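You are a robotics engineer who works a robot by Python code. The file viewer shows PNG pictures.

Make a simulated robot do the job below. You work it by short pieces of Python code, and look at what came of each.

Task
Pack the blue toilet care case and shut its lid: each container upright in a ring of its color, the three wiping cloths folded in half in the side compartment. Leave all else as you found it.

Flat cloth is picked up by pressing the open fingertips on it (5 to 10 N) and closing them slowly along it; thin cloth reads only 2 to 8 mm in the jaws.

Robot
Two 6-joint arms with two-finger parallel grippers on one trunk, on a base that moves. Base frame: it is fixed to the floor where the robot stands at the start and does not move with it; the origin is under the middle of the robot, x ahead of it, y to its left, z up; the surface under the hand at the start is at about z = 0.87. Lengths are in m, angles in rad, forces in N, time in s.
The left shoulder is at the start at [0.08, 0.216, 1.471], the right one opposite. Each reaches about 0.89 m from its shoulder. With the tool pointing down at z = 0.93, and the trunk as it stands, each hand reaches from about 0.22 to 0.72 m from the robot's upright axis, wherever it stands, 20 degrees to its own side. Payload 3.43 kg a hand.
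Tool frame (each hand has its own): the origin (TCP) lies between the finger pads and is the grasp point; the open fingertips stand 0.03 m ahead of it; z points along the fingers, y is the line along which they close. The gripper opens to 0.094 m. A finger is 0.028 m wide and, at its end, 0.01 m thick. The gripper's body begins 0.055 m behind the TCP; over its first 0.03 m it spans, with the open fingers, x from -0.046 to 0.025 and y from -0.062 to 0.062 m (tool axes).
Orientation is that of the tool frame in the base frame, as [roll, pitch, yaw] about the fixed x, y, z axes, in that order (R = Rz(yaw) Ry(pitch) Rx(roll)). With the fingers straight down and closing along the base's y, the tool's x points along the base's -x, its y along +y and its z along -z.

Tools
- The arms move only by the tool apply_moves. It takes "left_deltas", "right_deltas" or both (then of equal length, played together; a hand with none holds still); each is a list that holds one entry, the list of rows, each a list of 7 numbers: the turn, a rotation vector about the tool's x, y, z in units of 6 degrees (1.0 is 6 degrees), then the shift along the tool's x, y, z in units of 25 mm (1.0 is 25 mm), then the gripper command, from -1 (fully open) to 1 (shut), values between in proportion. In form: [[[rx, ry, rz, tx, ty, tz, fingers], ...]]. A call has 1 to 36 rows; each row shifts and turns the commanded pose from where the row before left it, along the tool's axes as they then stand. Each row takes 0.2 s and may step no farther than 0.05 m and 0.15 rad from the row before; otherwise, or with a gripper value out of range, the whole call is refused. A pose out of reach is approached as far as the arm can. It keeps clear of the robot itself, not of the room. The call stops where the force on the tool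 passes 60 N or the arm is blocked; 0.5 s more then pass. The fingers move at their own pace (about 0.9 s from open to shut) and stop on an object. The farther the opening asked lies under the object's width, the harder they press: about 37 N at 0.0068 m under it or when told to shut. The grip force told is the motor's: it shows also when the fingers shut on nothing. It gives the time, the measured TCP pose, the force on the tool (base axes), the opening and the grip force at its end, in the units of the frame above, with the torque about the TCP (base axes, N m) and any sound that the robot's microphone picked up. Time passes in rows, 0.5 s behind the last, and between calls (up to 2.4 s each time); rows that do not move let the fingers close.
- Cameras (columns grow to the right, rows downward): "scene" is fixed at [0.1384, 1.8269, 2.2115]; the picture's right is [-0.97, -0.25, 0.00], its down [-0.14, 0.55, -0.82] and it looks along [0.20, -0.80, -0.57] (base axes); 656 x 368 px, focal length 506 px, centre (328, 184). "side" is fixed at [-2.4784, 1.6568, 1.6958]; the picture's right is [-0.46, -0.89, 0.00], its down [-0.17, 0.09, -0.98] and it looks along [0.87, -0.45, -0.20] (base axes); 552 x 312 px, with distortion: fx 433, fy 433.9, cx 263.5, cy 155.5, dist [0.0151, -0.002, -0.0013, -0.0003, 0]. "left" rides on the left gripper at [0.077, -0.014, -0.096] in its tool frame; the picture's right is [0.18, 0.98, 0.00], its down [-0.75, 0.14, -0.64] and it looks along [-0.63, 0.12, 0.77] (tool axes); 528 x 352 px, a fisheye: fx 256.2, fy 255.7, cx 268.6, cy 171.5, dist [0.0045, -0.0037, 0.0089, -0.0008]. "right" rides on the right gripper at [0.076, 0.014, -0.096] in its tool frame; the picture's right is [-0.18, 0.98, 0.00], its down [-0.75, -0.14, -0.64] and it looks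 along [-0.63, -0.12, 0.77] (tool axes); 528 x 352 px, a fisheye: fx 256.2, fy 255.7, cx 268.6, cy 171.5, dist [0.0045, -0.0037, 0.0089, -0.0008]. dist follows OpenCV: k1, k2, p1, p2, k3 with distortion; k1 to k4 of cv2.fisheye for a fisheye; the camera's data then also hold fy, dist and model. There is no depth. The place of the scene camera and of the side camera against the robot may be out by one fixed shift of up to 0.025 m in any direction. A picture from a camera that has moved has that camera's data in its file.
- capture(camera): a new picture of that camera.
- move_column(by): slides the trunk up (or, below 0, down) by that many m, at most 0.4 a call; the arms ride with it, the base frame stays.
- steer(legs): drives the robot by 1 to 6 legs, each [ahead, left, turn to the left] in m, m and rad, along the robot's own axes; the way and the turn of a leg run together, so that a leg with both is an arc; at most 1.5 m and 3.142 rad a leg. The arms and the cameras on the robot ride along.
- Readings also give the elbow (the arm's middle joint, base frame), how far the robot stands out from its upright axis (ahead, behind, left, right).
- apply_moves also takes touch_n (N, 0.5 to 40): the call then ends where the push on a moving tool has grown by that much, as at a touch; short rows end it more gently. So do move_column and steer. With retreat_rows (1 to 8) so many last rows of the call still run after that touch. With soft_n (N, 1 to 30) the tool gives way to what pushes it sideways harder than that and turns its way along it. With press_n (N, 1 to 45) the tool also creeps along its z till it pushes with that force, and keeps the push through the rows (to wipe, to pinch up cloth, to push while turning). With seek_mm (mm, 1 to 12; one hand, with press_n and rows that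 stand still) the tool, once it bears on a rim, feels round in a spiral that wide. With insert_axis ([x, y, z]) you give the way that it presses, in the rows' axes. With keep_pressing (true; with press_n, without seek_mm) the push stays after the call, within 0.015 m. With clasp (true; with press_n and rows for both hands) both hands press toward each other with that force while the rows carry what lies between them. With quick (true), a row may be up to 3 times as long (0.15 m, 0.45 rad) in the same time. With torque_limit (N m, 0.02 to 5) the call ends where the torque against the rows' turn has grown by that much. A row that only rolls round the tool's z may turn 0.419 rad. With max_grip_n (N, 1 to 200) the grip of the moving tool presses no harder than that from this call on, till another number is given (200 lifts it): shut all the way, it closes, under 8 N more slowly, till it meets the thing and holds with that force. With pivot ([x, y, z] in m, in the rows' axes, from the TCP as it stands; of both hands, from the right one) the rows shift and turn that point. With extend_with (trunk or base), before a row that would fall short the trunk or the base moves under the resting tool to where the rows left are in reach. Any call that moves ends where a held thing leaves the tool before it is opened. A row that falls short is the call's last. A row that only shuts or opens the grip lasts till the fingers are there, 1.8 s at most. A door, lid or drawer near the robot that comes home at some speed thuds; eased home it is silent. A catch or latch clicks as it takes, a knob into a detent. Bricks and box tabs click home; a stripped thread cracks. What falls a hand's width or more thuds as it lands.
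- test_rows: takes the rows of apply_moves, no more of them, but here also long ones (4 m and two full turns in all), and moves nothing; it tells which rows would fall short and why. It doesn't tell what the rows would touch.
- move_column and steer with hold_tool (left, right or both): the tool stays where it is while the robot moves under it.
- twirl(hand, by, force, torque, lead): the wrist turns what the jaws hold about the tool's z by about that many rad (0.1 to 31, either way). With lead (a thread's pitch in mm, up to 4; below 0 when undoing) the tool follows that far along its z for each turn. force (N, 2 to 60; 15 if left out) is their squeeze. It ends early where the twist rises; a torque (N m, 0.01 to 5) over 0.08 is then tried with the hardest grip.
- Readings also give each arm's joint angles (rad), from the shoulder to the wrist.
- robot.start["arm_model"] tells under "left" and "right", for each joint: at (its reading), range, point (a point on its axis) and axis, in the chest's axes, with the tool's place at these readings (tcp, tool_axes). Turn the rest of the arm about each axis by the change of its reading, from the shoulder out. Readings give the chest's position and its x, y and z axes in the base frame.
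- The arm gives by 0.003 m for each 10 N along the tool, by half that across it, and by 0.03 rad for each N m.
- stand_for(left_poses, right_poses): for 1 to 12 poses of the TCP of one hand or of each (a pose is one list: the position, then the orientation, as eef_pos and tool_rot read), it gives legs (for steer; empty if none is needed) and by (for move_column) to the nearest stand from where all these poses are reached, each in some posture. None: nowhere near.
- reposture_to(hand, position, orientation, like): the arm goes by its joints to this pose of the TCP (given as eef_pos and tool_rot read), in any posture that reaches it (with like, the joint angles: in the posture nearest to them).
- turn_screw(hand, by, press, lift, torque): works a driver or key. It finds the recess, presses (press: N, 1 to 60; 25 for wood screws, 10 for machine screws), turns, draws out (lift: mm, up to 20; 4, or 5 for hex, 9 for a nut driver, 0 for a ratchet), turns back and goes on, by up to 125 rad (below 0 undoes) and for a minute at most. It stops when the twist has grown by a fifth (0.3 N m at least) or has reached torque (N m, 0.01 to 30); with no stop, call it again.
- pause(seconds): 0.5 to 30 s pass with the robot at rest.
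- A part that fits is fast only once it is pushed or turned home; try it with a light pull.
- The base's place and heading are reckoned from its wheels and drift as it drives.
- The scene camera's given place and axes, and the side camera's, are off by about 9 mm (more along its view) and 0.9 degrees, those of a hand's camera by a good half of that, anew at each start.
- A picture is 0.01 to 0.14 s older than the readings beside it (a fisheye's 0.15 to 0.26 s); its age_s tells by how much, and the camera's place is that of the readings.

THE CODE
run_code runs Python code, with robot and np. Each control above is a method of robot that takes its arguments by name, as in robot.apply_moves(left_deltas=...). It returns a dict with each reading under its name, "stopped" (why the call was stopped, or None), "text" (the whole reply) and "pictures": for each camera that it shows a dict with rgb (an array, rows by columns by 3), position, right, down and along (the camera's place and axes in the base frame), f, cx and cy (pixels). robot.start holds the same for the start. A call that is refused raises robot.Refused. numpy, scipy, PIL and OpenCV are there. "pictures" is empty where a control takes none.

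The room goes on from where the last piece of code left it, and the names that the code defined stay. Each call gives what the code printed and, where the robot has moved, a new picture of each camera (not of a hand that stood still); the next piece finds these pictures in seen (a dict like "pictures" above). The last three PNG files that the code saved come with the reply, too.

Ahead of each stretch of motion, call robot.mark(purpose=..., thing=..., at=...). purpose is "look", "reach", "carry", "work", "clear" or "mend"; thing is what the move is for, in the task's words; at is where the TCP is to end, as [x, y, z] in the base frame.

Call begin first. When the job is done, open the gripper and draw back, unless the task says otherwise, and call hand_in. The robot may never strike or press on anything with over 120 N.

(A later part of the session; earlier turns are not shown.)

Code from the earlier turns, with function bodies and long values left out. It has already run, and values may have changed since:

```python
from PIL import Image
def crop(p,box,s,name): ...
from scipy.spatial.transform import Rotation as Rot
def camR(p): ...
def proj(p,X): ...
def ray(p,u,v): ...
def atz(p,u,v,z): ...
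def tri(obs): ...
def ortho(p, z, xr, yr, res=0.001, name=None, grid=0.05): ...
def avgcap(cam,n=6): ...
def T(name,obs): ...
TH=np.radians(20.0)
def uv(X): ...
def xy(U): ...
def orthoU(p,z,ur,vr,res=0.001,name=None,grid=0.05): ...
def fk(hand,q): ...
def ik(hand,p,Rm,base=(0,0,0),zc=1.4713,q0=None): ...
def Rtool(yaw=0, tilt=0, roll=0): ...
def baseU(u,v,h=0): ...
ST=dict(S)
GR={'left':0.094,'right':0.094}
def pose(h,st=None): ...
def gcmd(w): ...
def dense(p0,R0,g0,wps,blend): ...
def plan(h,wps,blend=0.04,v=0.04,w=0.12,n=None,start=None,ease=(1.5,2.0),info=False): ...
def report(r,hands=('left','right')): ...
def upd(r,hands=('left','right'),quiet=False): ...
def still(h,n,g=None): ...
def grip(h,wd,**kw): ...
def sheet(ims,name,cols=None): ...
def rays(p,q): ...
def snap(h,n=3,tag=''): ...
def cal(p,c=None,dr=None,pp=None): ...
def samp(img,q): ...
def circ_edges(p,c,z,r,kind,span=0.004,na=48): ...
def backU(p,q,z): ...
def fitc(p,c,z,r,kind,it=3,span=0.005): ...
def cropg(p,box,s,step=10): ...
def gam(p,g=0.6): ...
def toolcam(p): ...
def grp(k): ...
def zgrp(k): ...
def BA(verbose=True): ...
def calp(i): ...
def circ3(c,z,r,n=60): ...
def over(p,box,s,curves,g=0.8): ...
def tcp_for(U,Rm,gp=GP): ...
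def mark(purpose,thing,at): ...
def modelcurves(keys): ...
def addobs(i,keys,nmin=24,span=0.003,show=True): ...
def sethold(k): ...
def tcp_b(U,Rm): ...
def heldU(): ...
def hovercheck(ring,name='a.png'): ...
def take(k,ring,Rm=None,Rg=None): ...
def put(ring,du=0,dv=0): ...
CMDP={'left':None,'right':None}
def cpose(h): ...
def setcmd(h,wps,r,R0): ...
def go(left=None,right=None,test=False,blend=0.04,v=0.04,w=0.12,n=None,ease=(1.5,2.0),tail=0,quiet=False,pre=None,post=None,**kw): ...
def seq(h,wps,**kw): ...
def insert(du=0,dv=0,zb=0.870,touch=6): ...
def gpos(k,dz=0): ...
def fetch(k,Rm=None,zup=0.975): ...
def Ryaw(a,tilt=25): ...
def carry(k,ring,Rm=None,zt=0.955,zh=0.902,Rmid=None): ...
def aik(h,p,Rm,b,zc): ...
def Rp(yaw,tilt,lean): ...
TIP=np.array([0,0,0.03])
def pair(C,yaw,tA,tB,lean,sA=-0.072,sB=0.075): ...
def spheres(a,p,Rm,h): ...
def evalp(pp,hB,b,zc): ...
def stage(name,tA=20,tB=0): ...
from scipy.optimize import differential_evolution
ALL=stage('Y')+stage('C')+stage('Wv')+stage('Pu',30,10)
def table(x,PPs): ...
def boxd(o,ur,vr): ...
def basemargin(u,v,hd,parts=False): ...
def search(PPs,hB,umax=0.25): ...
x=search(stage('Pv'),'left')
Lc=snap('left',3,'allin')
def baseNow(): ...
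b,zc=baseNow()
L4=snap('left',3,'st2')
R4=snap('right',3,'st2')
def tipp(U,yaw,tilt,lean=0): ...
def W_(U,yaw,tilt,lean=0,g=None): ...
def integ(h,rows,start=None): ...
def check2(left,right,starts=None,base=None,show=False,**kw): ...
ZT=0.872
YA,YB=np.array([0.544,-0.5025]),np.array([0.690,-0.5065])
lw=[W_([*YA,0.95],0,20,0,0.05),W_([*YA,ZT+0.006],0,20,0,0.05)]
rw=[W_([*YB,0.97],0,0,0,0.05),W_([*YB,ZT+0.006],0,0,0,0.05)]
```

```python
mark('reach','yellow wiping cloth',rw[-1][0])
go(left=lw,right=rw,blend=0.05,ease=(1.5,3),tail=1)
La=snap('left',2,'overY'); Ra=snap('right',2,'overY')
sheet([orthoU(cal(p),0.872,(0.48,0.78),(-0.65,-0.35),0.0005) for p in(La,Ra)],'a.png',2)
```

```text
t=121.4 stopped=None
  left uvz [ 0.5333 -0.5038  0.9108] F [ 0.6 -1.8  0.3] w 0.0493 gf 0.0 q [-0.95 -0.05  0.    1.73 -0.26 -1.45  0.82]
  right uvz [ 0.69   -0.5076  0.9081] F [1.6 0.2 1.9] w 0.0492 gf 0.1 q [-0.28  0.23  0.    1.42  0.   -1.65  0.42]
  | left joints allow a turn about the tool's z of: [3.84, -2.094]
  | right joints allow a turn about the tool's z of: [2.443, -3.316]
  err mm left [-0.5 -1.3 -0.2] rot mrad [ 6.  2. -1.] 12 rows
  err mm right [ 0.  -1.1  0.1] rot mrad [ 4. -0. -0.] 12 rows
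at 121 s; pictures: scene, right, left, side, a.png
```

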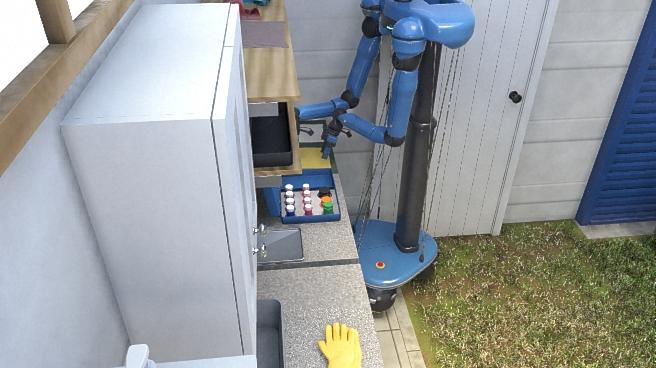

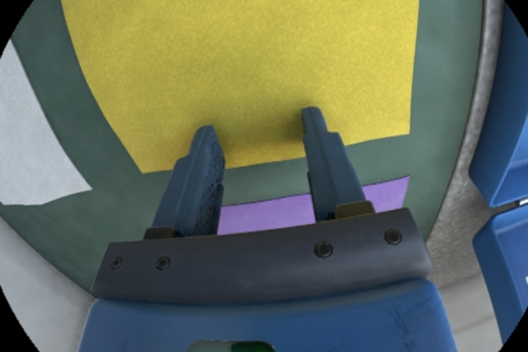

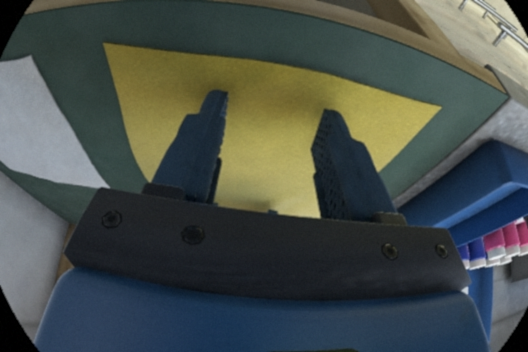

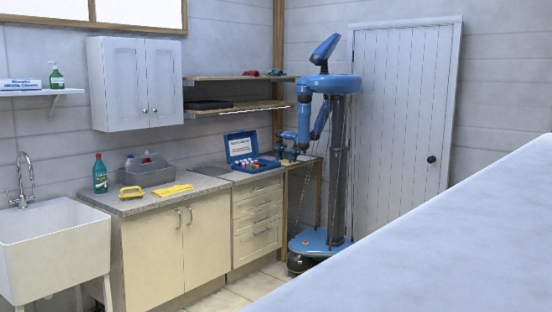

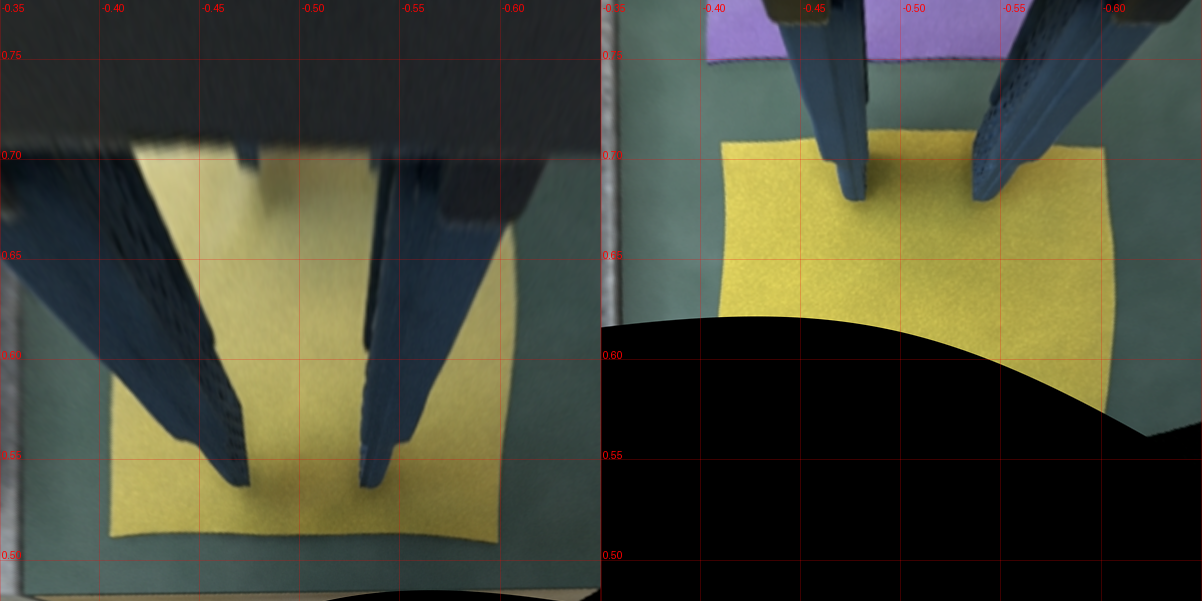

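```python
def lowtip(h):
    t,Rm=pose(h); return uv(t+Rm@TIP),min((t+Rm@[sx*0.014,0,0.03])[2] for sx in(-1,1))
def pinch(hands=('left','right'),F=7,w0=0.05,dz=0.005,step=0.004):
    a={}
    for h in hands:
        Rm=cpose(h)[1]; d=Rm.T@np.array([0,0,-dz/2])/0.025
        a[h+'_deltas']=[[[0,0,0,*map(float,d),gcmd(w0)]]*2+still(h,4,w0)]
    r=upd(robot.apply_moves(**a,press_n=F,keep_pressing=True),hands)
    for h in hands: print(h,lowtip(h)); CMDP[h]=None
    if r['stopped']: return r
    ws=list(np.arange(w0-step,0.013,-step))+[0,0,0,0]
    r=upd(robot.apply_moves(**{h+'_deltas':[[[0,0,0,0,0,0,gcmd(w_)] for w_ in ws]] for h in hands},press_n=F),hands)
    for h in hands: GR[h]=0; print(h,lowtip(h))
    return r
mark('work','yellow wiping cloth',tipp([*YB,ZT],0,0)[0])
pinch()
La=snap('left',2,'pinchY'); Ra=snap('right',2,'pinchY')
sheet([Image.fromarray(gam(p)['rgb']).crop((60,0,480,240)).resize((1050,600),Image.BICUBIC) for p in(La,Ra)],'a.png',1)
```

```text
t=122.8 stopped=None
  left uvz [ 0.5349 -0.5039  0.9046] F [ 0.  -1.7  7.3] w 0.0493 gf 0.1 q [-0.95 -0.05  0.    1.71 -0.26 -1.42  0.82]
  right uvz [ 0.6892 -0.5074  0.9014] F [-1.9  0.5  6. ] w 0.0492 gf 0.0 q [-0.28  0.23  0.    1.4   0.   -1.63  0.42]
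  | left_mean force: [0.42, -1.28, 7.95]
  | left_still pressing with: 7
  | right_mean force: [-1.46, 0.17, 4.11]
  | right_still pressing with: 7
  | left joints allow a turn about the tool's z of: [3.84, -2.094]
  | right joints allow a turn about the tool's z of: [2.443, -3.316]
left (array([ 0.54521662, -0.50390569,  0.87642916]), np.float64(0.8716154372461492))
right (array([ 0.68927445, -0.50737896,  0.8714001 ]), np.float64(0.8713720980667443))
t=132.4 stopped=None
  left uvz [ 0.5353 -0.5039  0.9046] F [ 0.1 -1.8  8. ] w 0.0093 gf 36.8 q [-0.94 -0.05  0.    1.71 -0.26 -1.42  0.82]
  right uvz [ 0.6892 -0.5073  0.9013] F [-0.8  0.6  7.3] w 0.0034 gf 4.3 q [-0.28  0.23  0.    1.4   0.   -1.62  0.41]
  | left_mean force: [0.47, -1.4, 7.46]
  | right_mean force: [-1.06, -0.17, 7.12]
  | left joints allow a turn about the tool's z of: [3.84, -2.094]
  | right joints allow a turn about the tool's z of: [2.443, -3.316]
left (array([ 0.5456516 , -0.50392404,  0.87646037]), np.float64(0.8716072376616897))
right (array([ 0.68936449, -0.50713056,  0.8713012 ]), np.float64(0.8712032049512254))
at 132 s; pictures: scene, right, left, side, a.png
```

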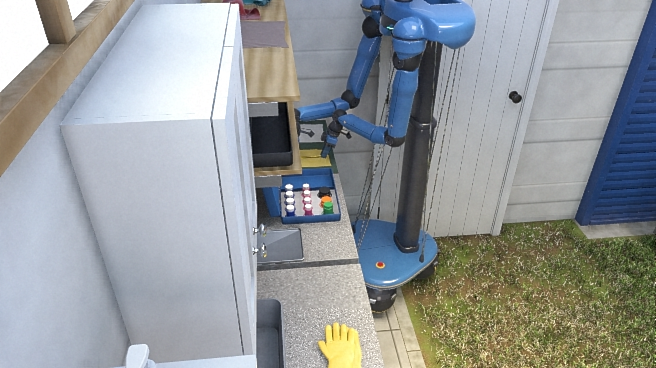

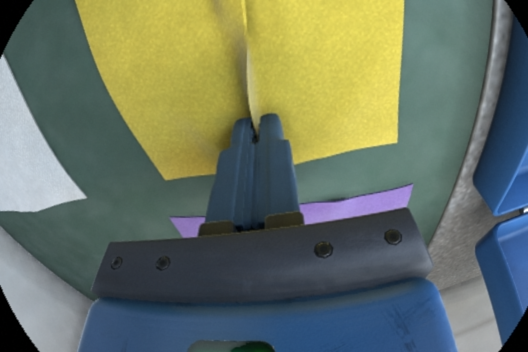

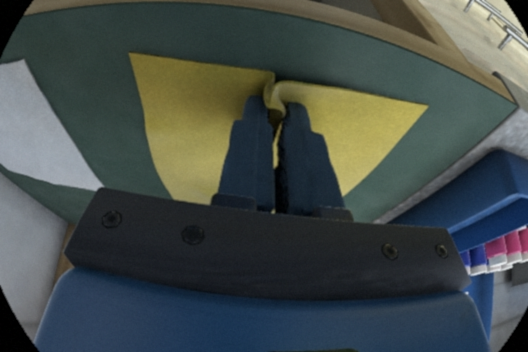

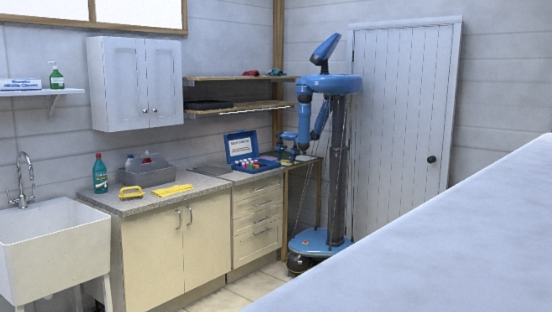

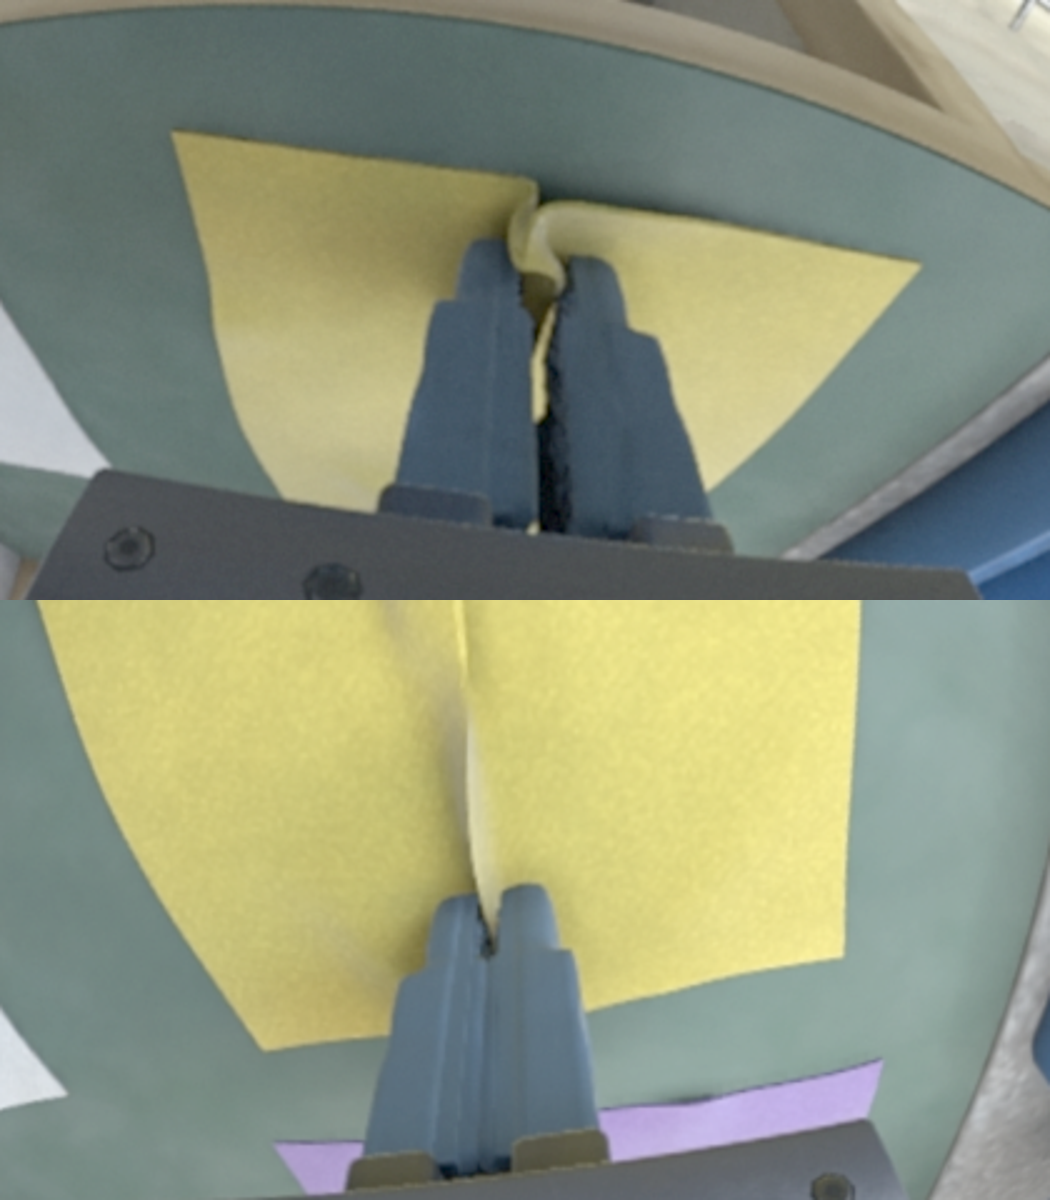

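```python
sheet([orthoU(cal(p),0.8705,(0.48,0.78),(-0.65,-0.35),0.0005) for p in(La,Ra)],'b.png',2)
A0,_=lowtip('left'); B0,_=lowtip('right')
lw=[W_([0.546,-0.504,0.935],0,20,2),W_([0.556,-0.47,0.995],0,20,8)]
rw=[W_([0.689,-0.507,0.935],0,0,4),W_([0.699,-0.472,0.995],0,0,12)]
check2(lw,rw,v=0.02)
mark('carry','yellow wiping cloth',rw[-1][0])
go(left=lw,right=rw,v=0.02,tail=1)
La=snap('left',2,'liftY'); Ra=snap('right',2,'liftY')
sheet([Image.fromarray(gam(p)['rgb']).crop((60,0,480,240)).resize((1050,600),Image.BICUBIC) for p in(La,Ra)],'a.png',1)
sc=avgcap('scene',3); sd=avgcap('side',3)
sheet([Image.fromarray(sc['rgb']).crop((280,110,360,200)).resize((640,720),Image.BICUBIC),Image.fromarray(sd['rgb']).crop((250,115,320,185)).resize((700,700),Image.BICUBIC)],'c.png')
```

```text
9 rows; min margins (A reach, elbow, wrist, z | B reach, elbow, wrist, z | gap/2cm) [5.8 2.7 1.  4.8 3.6 4.3 0.7 5.4 0.3]
t=135.3 stopped=None
  left uvz [ 0.5465 -0.4745  1.0242] F [ 0.5 -1.7 -1. ] w 0.0092 gf 37.2 q [-0.92  0.02  0.    2.01 -0.36 -1.86  0.62]
  right uvz [ 0.7005 -0.4782  1.0211] F [-0.8  0.1  1.5] w 0.0023 gf 37.7 q [-0.25  0.28  0.    1.69  0.2  -1.9   0.46]
  | left joints allow a turn about the tool's z of: [3.491, -0.698]
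  | right joints allow a turn about the tool's z of: [2.443, -3.316]
  err mm left [ 0.7 -0.6 -3.5] rot mrad [ 7.  1. -4.] 10 rows
  err mm right [ 1.5  0.  -3.2] rot mrad [-7.  4. -3.] 10 rows
at 136 s; pictures: scene, right, left, side, b.png, a.png, c.png
```

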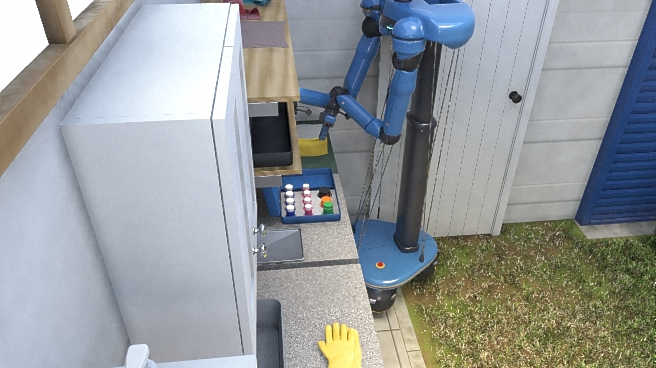

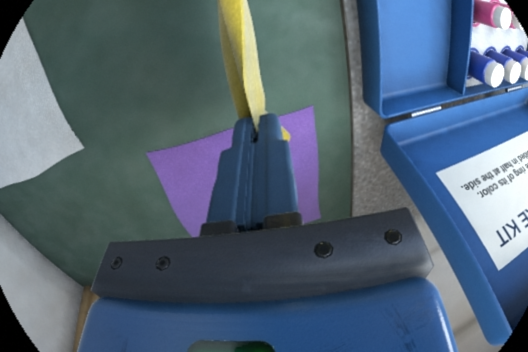

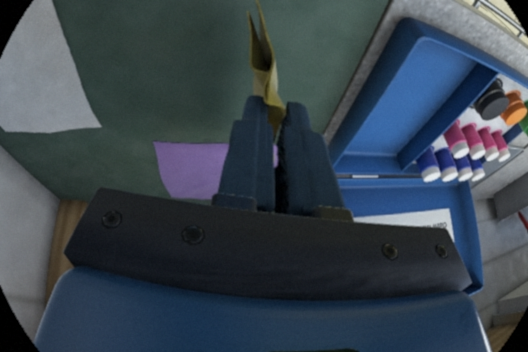

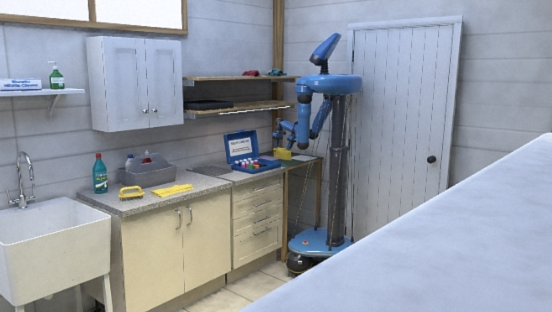

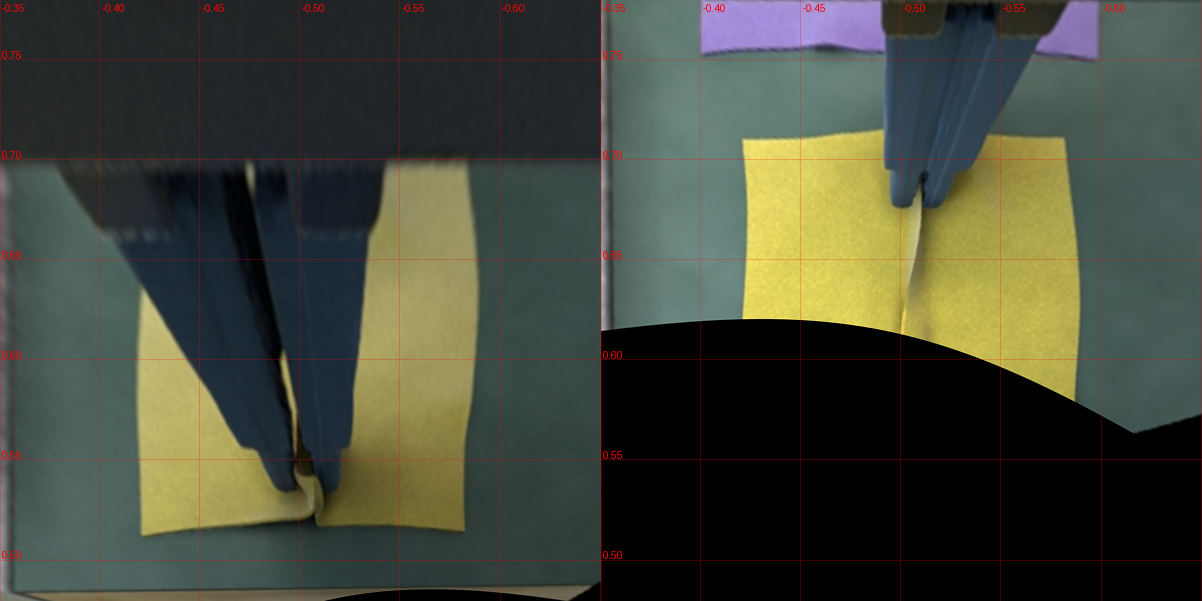

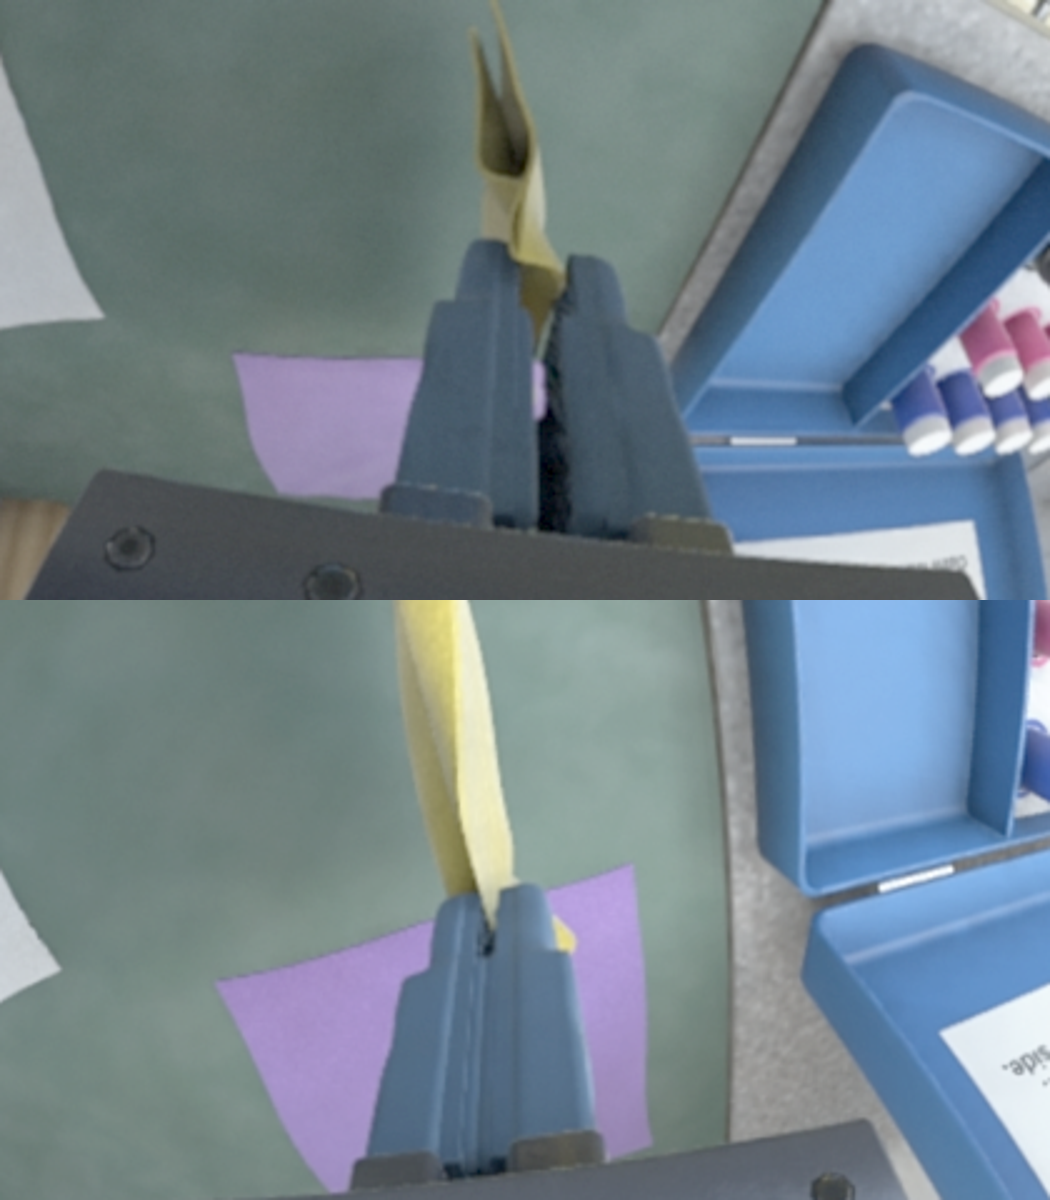

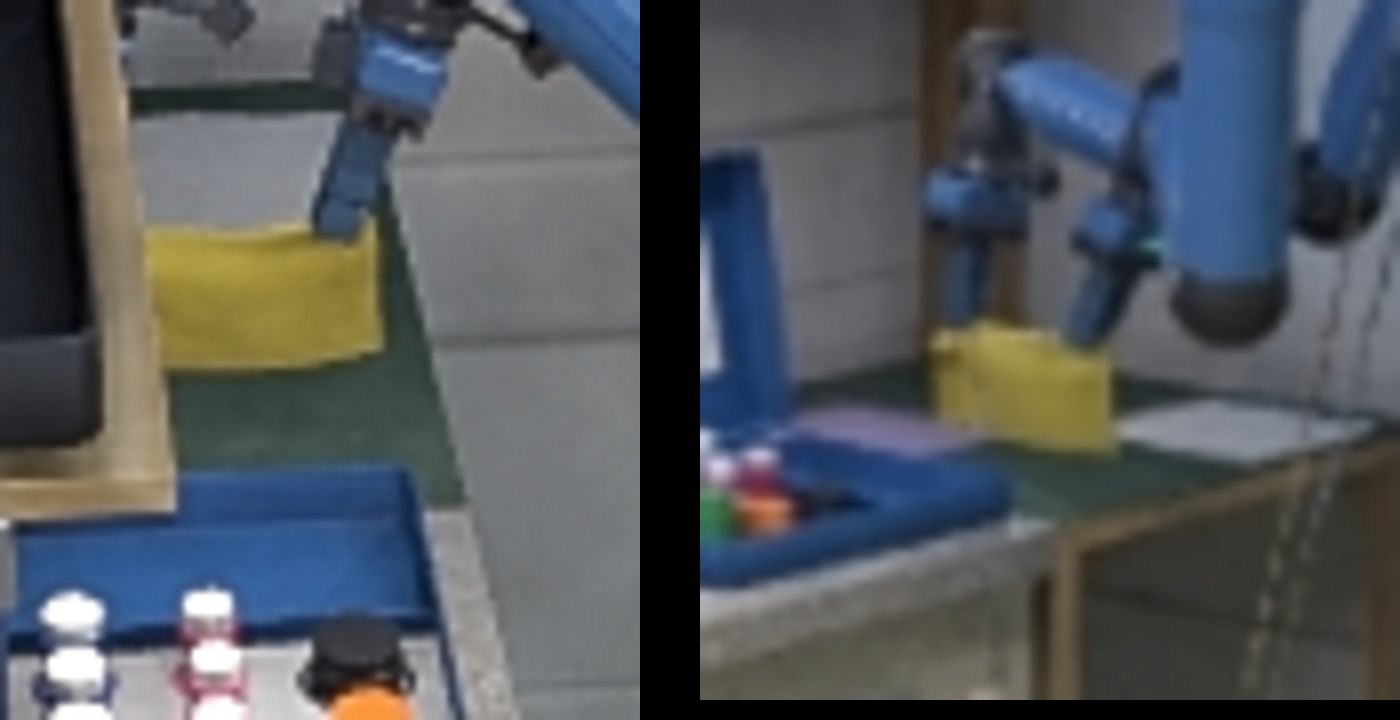

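```python
CMDP.update(left=None,right=None)
UA,UB=0.5725,0.716
def both(v,z,lean,lA=None): return W_([UA,v,z],0,20,lean if lA is None else lA),W_([UB,v,z],0,0,lean)
pts=[both(-0.38,1.012,16,12),both(-0.215,1.008,20),both(-0.213,0.962,20)]
lw=[a for a,b in pts]; rw=[b for a,b in pts]
check2(lw,rw,v=0.025,blend=0.025)
go(left=lw,right=rw,v=0.025,blend=0.025,test=True)
mark('carry','yellow wiping cloth',rw[-1][0])
go(left=lw,right=rw,v=0.025,blend=0.025,ease=(2,3),tail=1)
def look2(tag,name='a.png'):
    La=snap('left',2,tag); Ra=snap('right',2,tag)
    sheet([Image.fromarray(gam(p,0.7)['rgb']).crop((60,0,480,240)).resize((1050,600),Image.BICUBIC) for p in(La,Ra)],name,1); return La,Ra
La,Ra=look2('overC')
```

```text
14 rows; min margins (A reach, elbow, wrist, z | B reach, elbow, wrist, z | gap/2cm) [8.2 1.6 0.9 4.8 0.8 4.5 0.8 5.8 0.9]
14 every row is in reach
t=139.4 stopped=None
  left uvz [ 0.5609 -0.222   0.9917] F [ 1.6 -2.2  1.3] w 0.0092 gf 36.4 q [-0.25 -0.24  0.    2.14 -0.37 -1.57 -0.  ]
  right uvz [ 0.7152 -0.2229  0.9903] F [-0.3 -1.1  3. ] w 0.0023 gf 37.2 q [-0.61  0.7   0.    0.89  0.26 -1.36  0.71]
  | left joints allow a turn about the tool's z of: [2.967, -2.967]
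  | right joints allow a turn about the tool's z of: [2.269, -3.665]
  err mm left [-1.4  0.6 -1.6] rot mrad [-1.  2.  3.] 16 rows
  err mm right [-0.8  0.4  0.1] rot mrad [1. 4. 4.] 16 rows
at 140 s; pictures: scene, right, left, side, a.png
```

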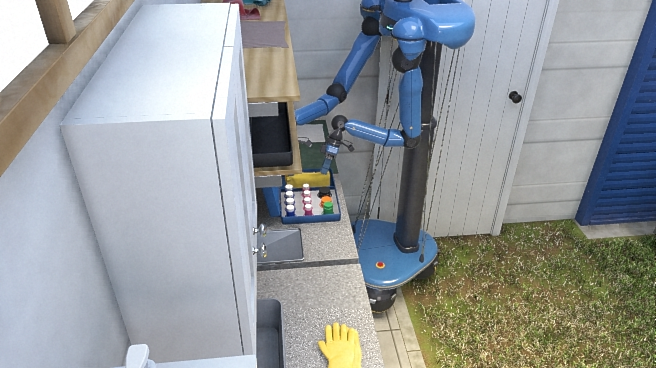

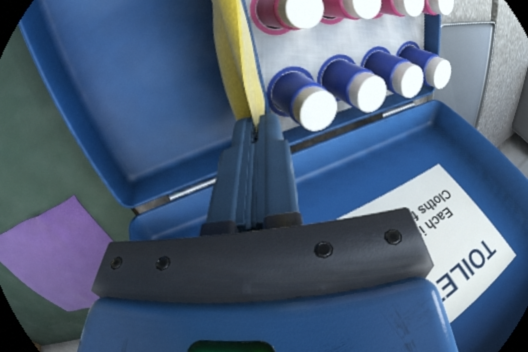

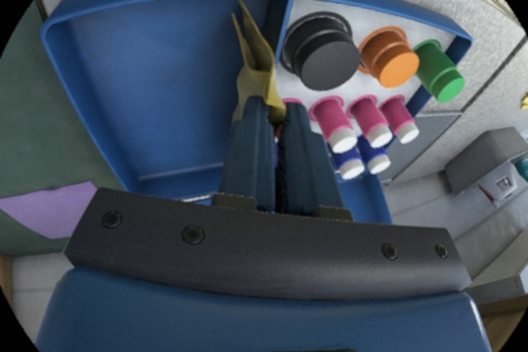

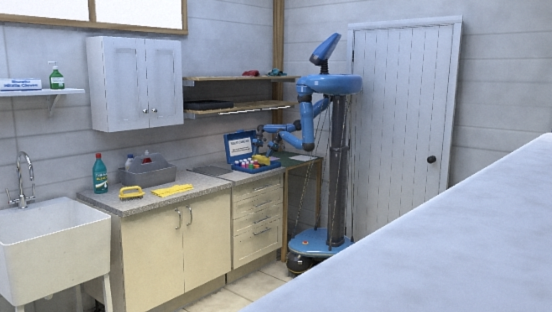

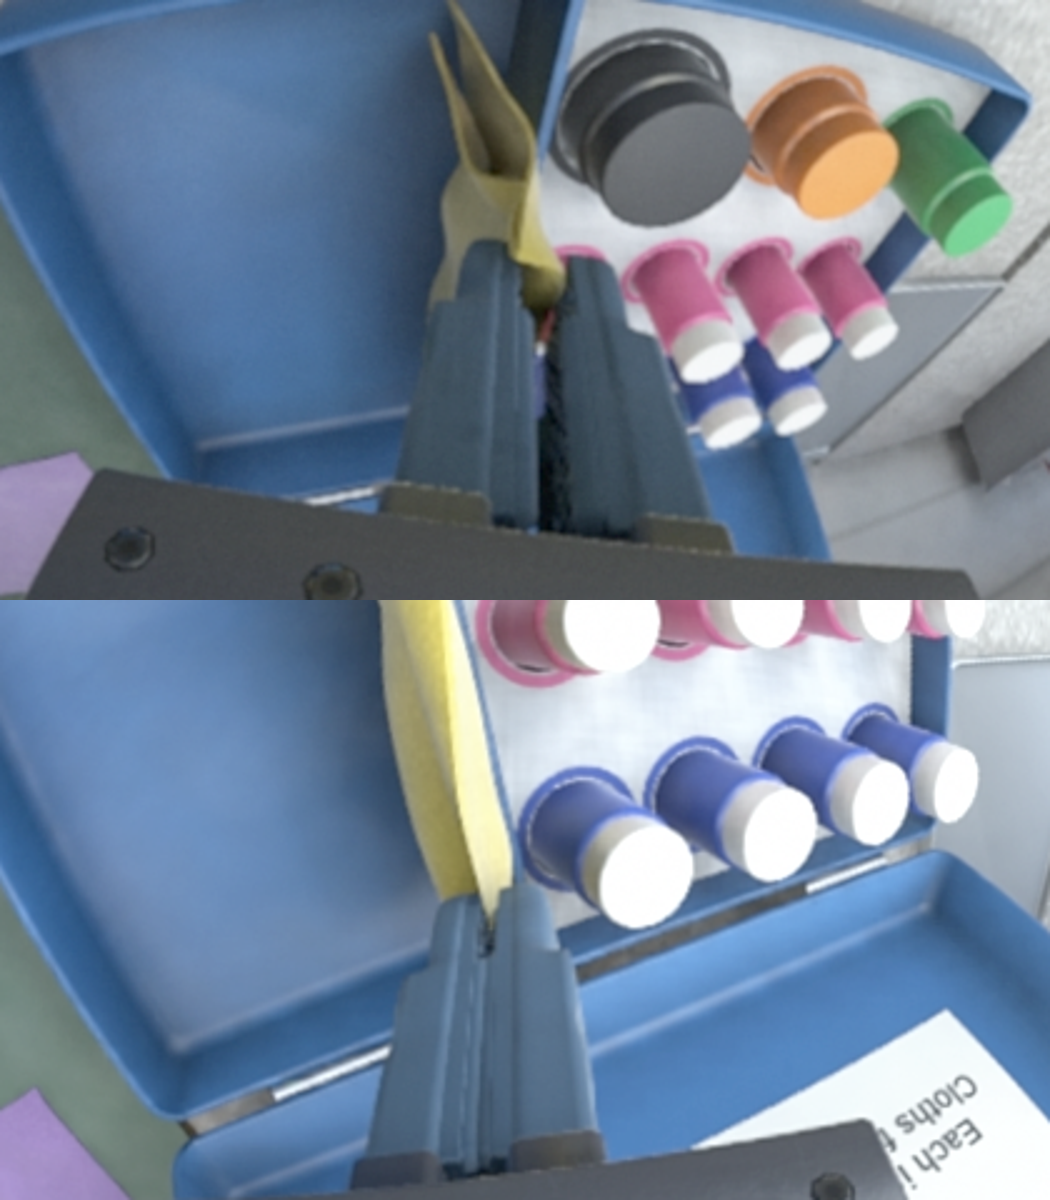

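```python
for z in(0.875,0.885): print([np.round(uv(atz(cal(La),a,b,z)),3) for a,b in((239,0),(233,13))])
sheet([orthoU(gam(cal(p)),z,(0.50,0.79),(-0.36,-0.15),0.0005,grid=0.02) for p,z in((La,0.873),(Ra,0.873),(La,0.914),(Ra,0.914))],'a.png',4)
```

```text
[array([ 0.54 , -0.215,  0.875]), array([ 0.551, -0.218,  0.875])]
[array([ 0.536, -0.217,  0.885]), array([ 0.546, -0.22 ,  0.885])]
at 140 s; pictures: a.png
```

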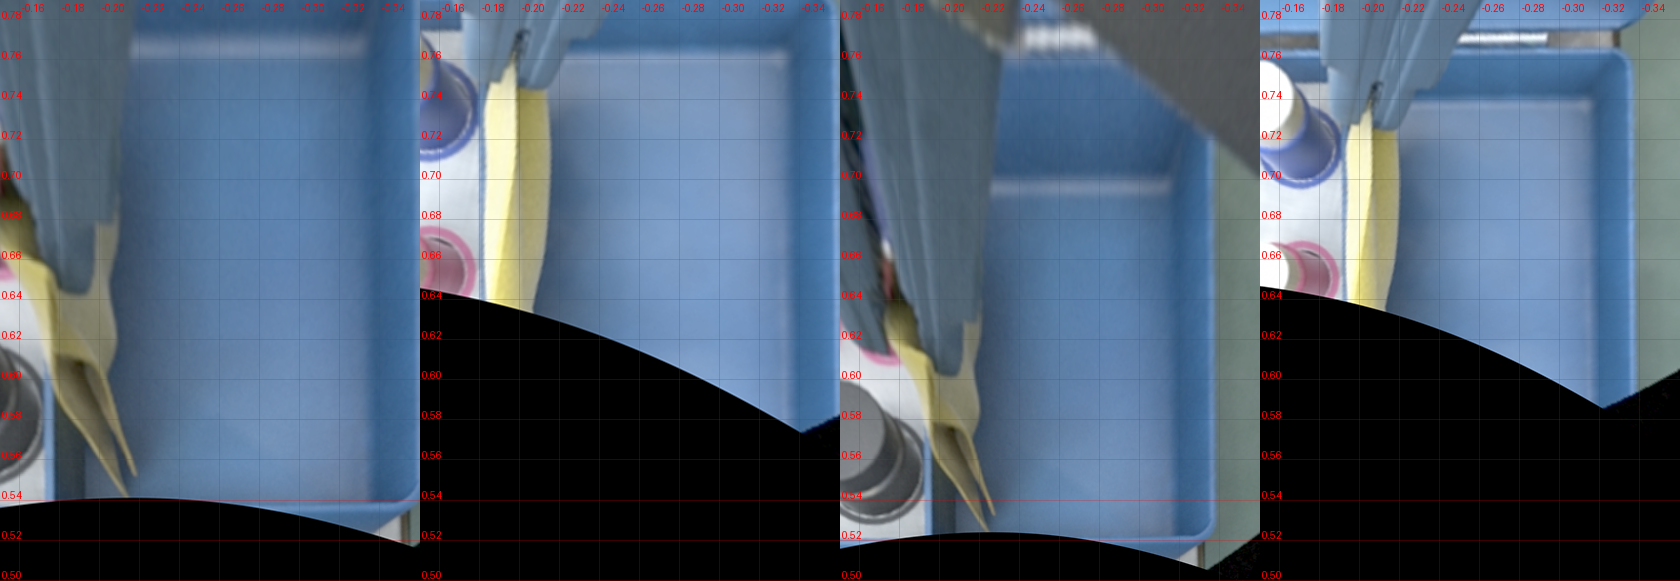

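```python
pts=[both(-0.219,0.952,21),both(-0.260,0.922,23),both(-0.289,0.883,25)]
lw=[a for a,b in pts]; rw=[b for a,b in pts]
check2(lw,rw,v=0.012,blend=0.02)
mark('carry','yellow wiping cloth',rw[-1][0])
go(left=lw,right=rw,v=0.012,blend=0.02,ease=(1,2),tail=1)
La,Ra=look2('laidY')
```

```text
12 rows; min margins (A reach, elbow, wrist, z | B reach, elbow, wrist, z | gap/2cm) [6.5 2.2 3.  4.8 0.8 8.  4.4 7.1 1.7]
t=142.7 stopped=None
  left uvz [ 0.5612 -0.3006  0.9129] F [ 1.5 -0.1  2.1] w 0.0091 gf 37.3 q [-0.58 -0.19  0.    1.82 -0.53 -1.48  0.38]
  right uvz [ 0.7153 -0.3008  0.9116] F [-0.3  0.1  4.2] w 0.0023 gf 36.6 q [-0.48  0.51  0.    0.95  0.38 -1.22  0.52]
  | left joints allow a turn about the tool's z of: [3.316, -2.618]
  | right joints allow a turn about the tool's z of: [2.443, -3.491]
  err mm left [-1.   0.3 -0.4] rot mrad [ 0.  1. -1.] 12 rows
  err mm right [-0.7  0.9  1.4] rot mrad [ 3.  3. -0.] 12 rows
at 143 s; pictures: scene, right, left, side, a.png
```

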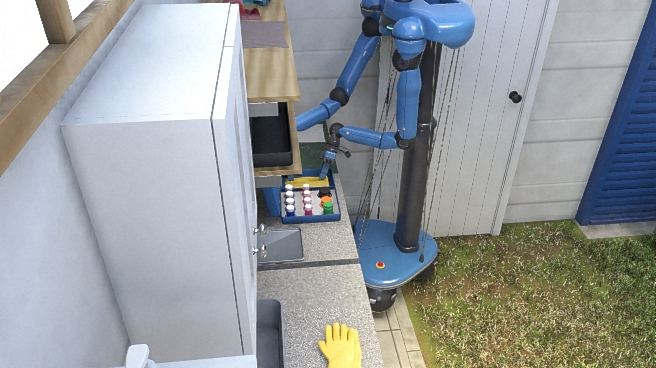

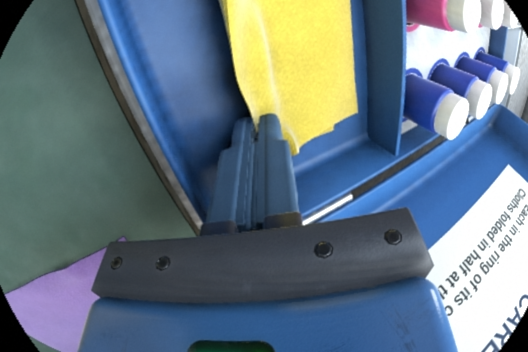

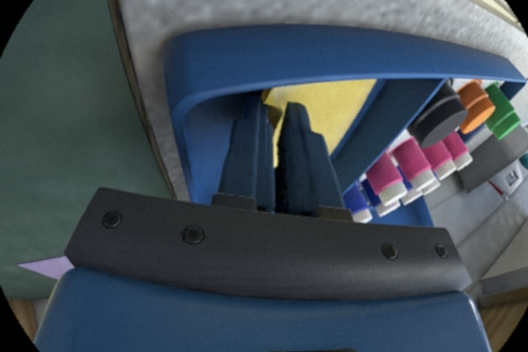

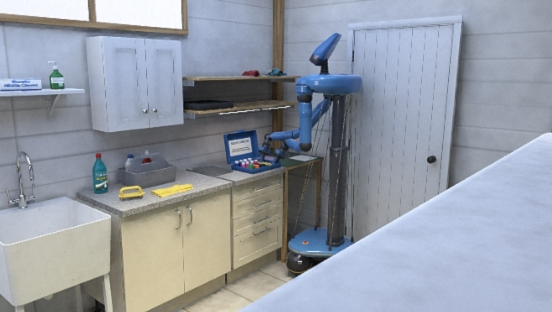

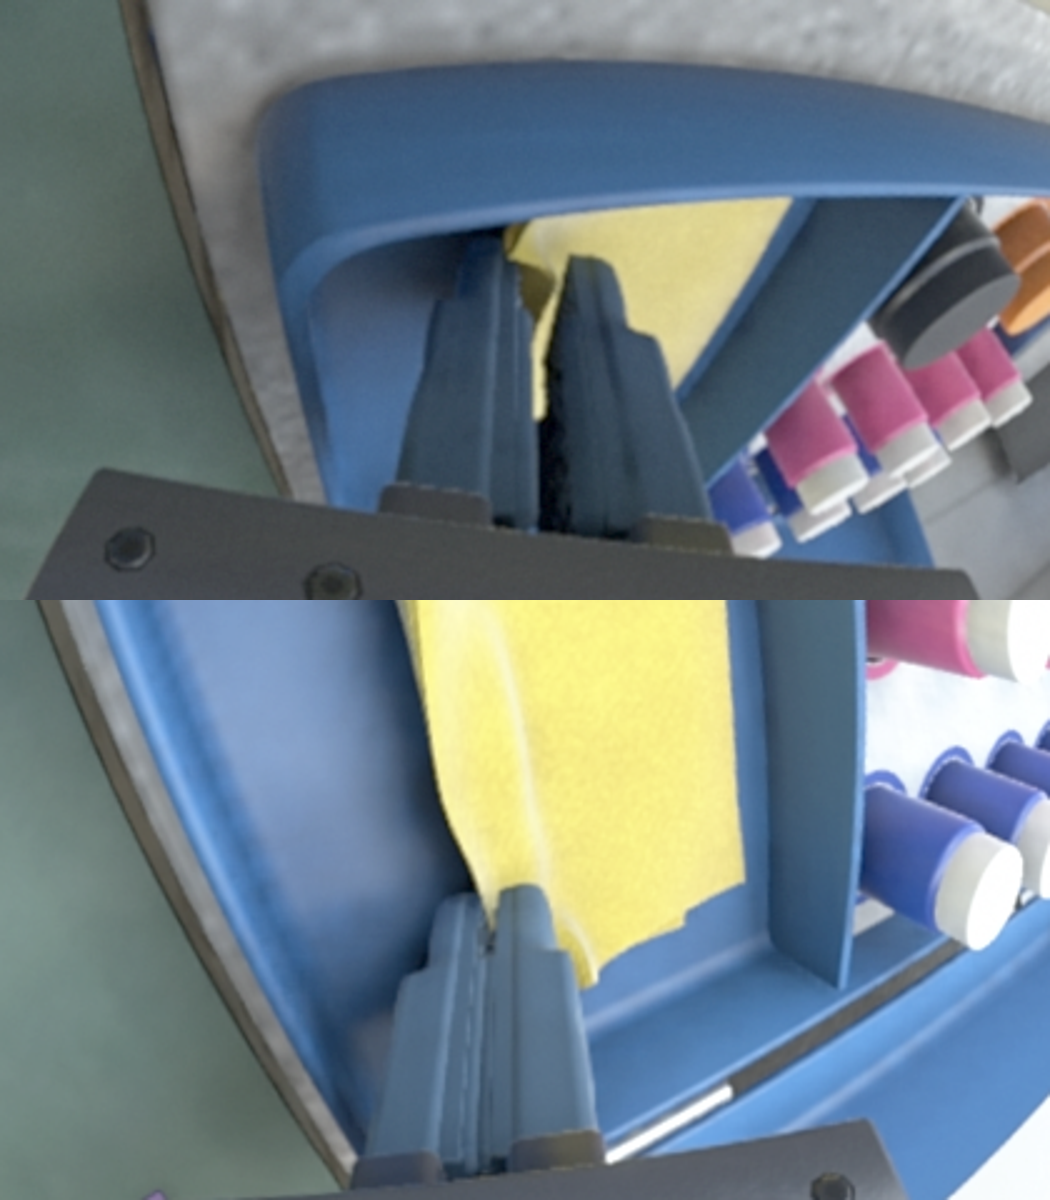

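```python
pts=[both(-0.305,0.925,23),both(-0.33,0.965,18)]
lw=[a for a,b in pts]; rw=[b for a,b in pts]
mark('clear','yellow wiping cloth',rw[-1][0])
go(left=lw,right=rw,v=0.02,blend=0.02,pre=0.022,ease=(2,2),tail=1)
La,Ra=look2('relY')
sheet([orthoU(gam(cal(p)),0.877,(0.50,0.79),(-0.36,-0.15),0.0005,grid=0.02) for p in(La,Ra)],'b.png')
```

```text
t=145.3 stopped=None
  left uvz [ 0.5614 -0.3381  0.9954] F [ 0.9 -1.  -1.6] w 0.0221 gf 0.1 q [-0.63 -0.14  0.    2.07 -0.44 -1.73  0.33]
  right uvz [ 0.7157 -0.3387  0.9939] F [ 0.4 -1.5 -0.2] w 0.0223 gf 0.1 q [-0.45  0.46  0.    1.32  0.26 -1.6   0.62]
  | left joints allow a turn about the tool's z of: [3.316, -2.618]
  | right joints allow a turn about the tool's z of: [2.269, -3.491]
  err mm left [-0.8  0.6 -1.2] rot mrad [1. 1. 2.] 9 rows
  err mm right [-0.3  0.6  0.4] rot mrad [ 3.  4. -1.] 9 rows
at 145 s; pictures: scene, right, left, side, a.png, b.png
```

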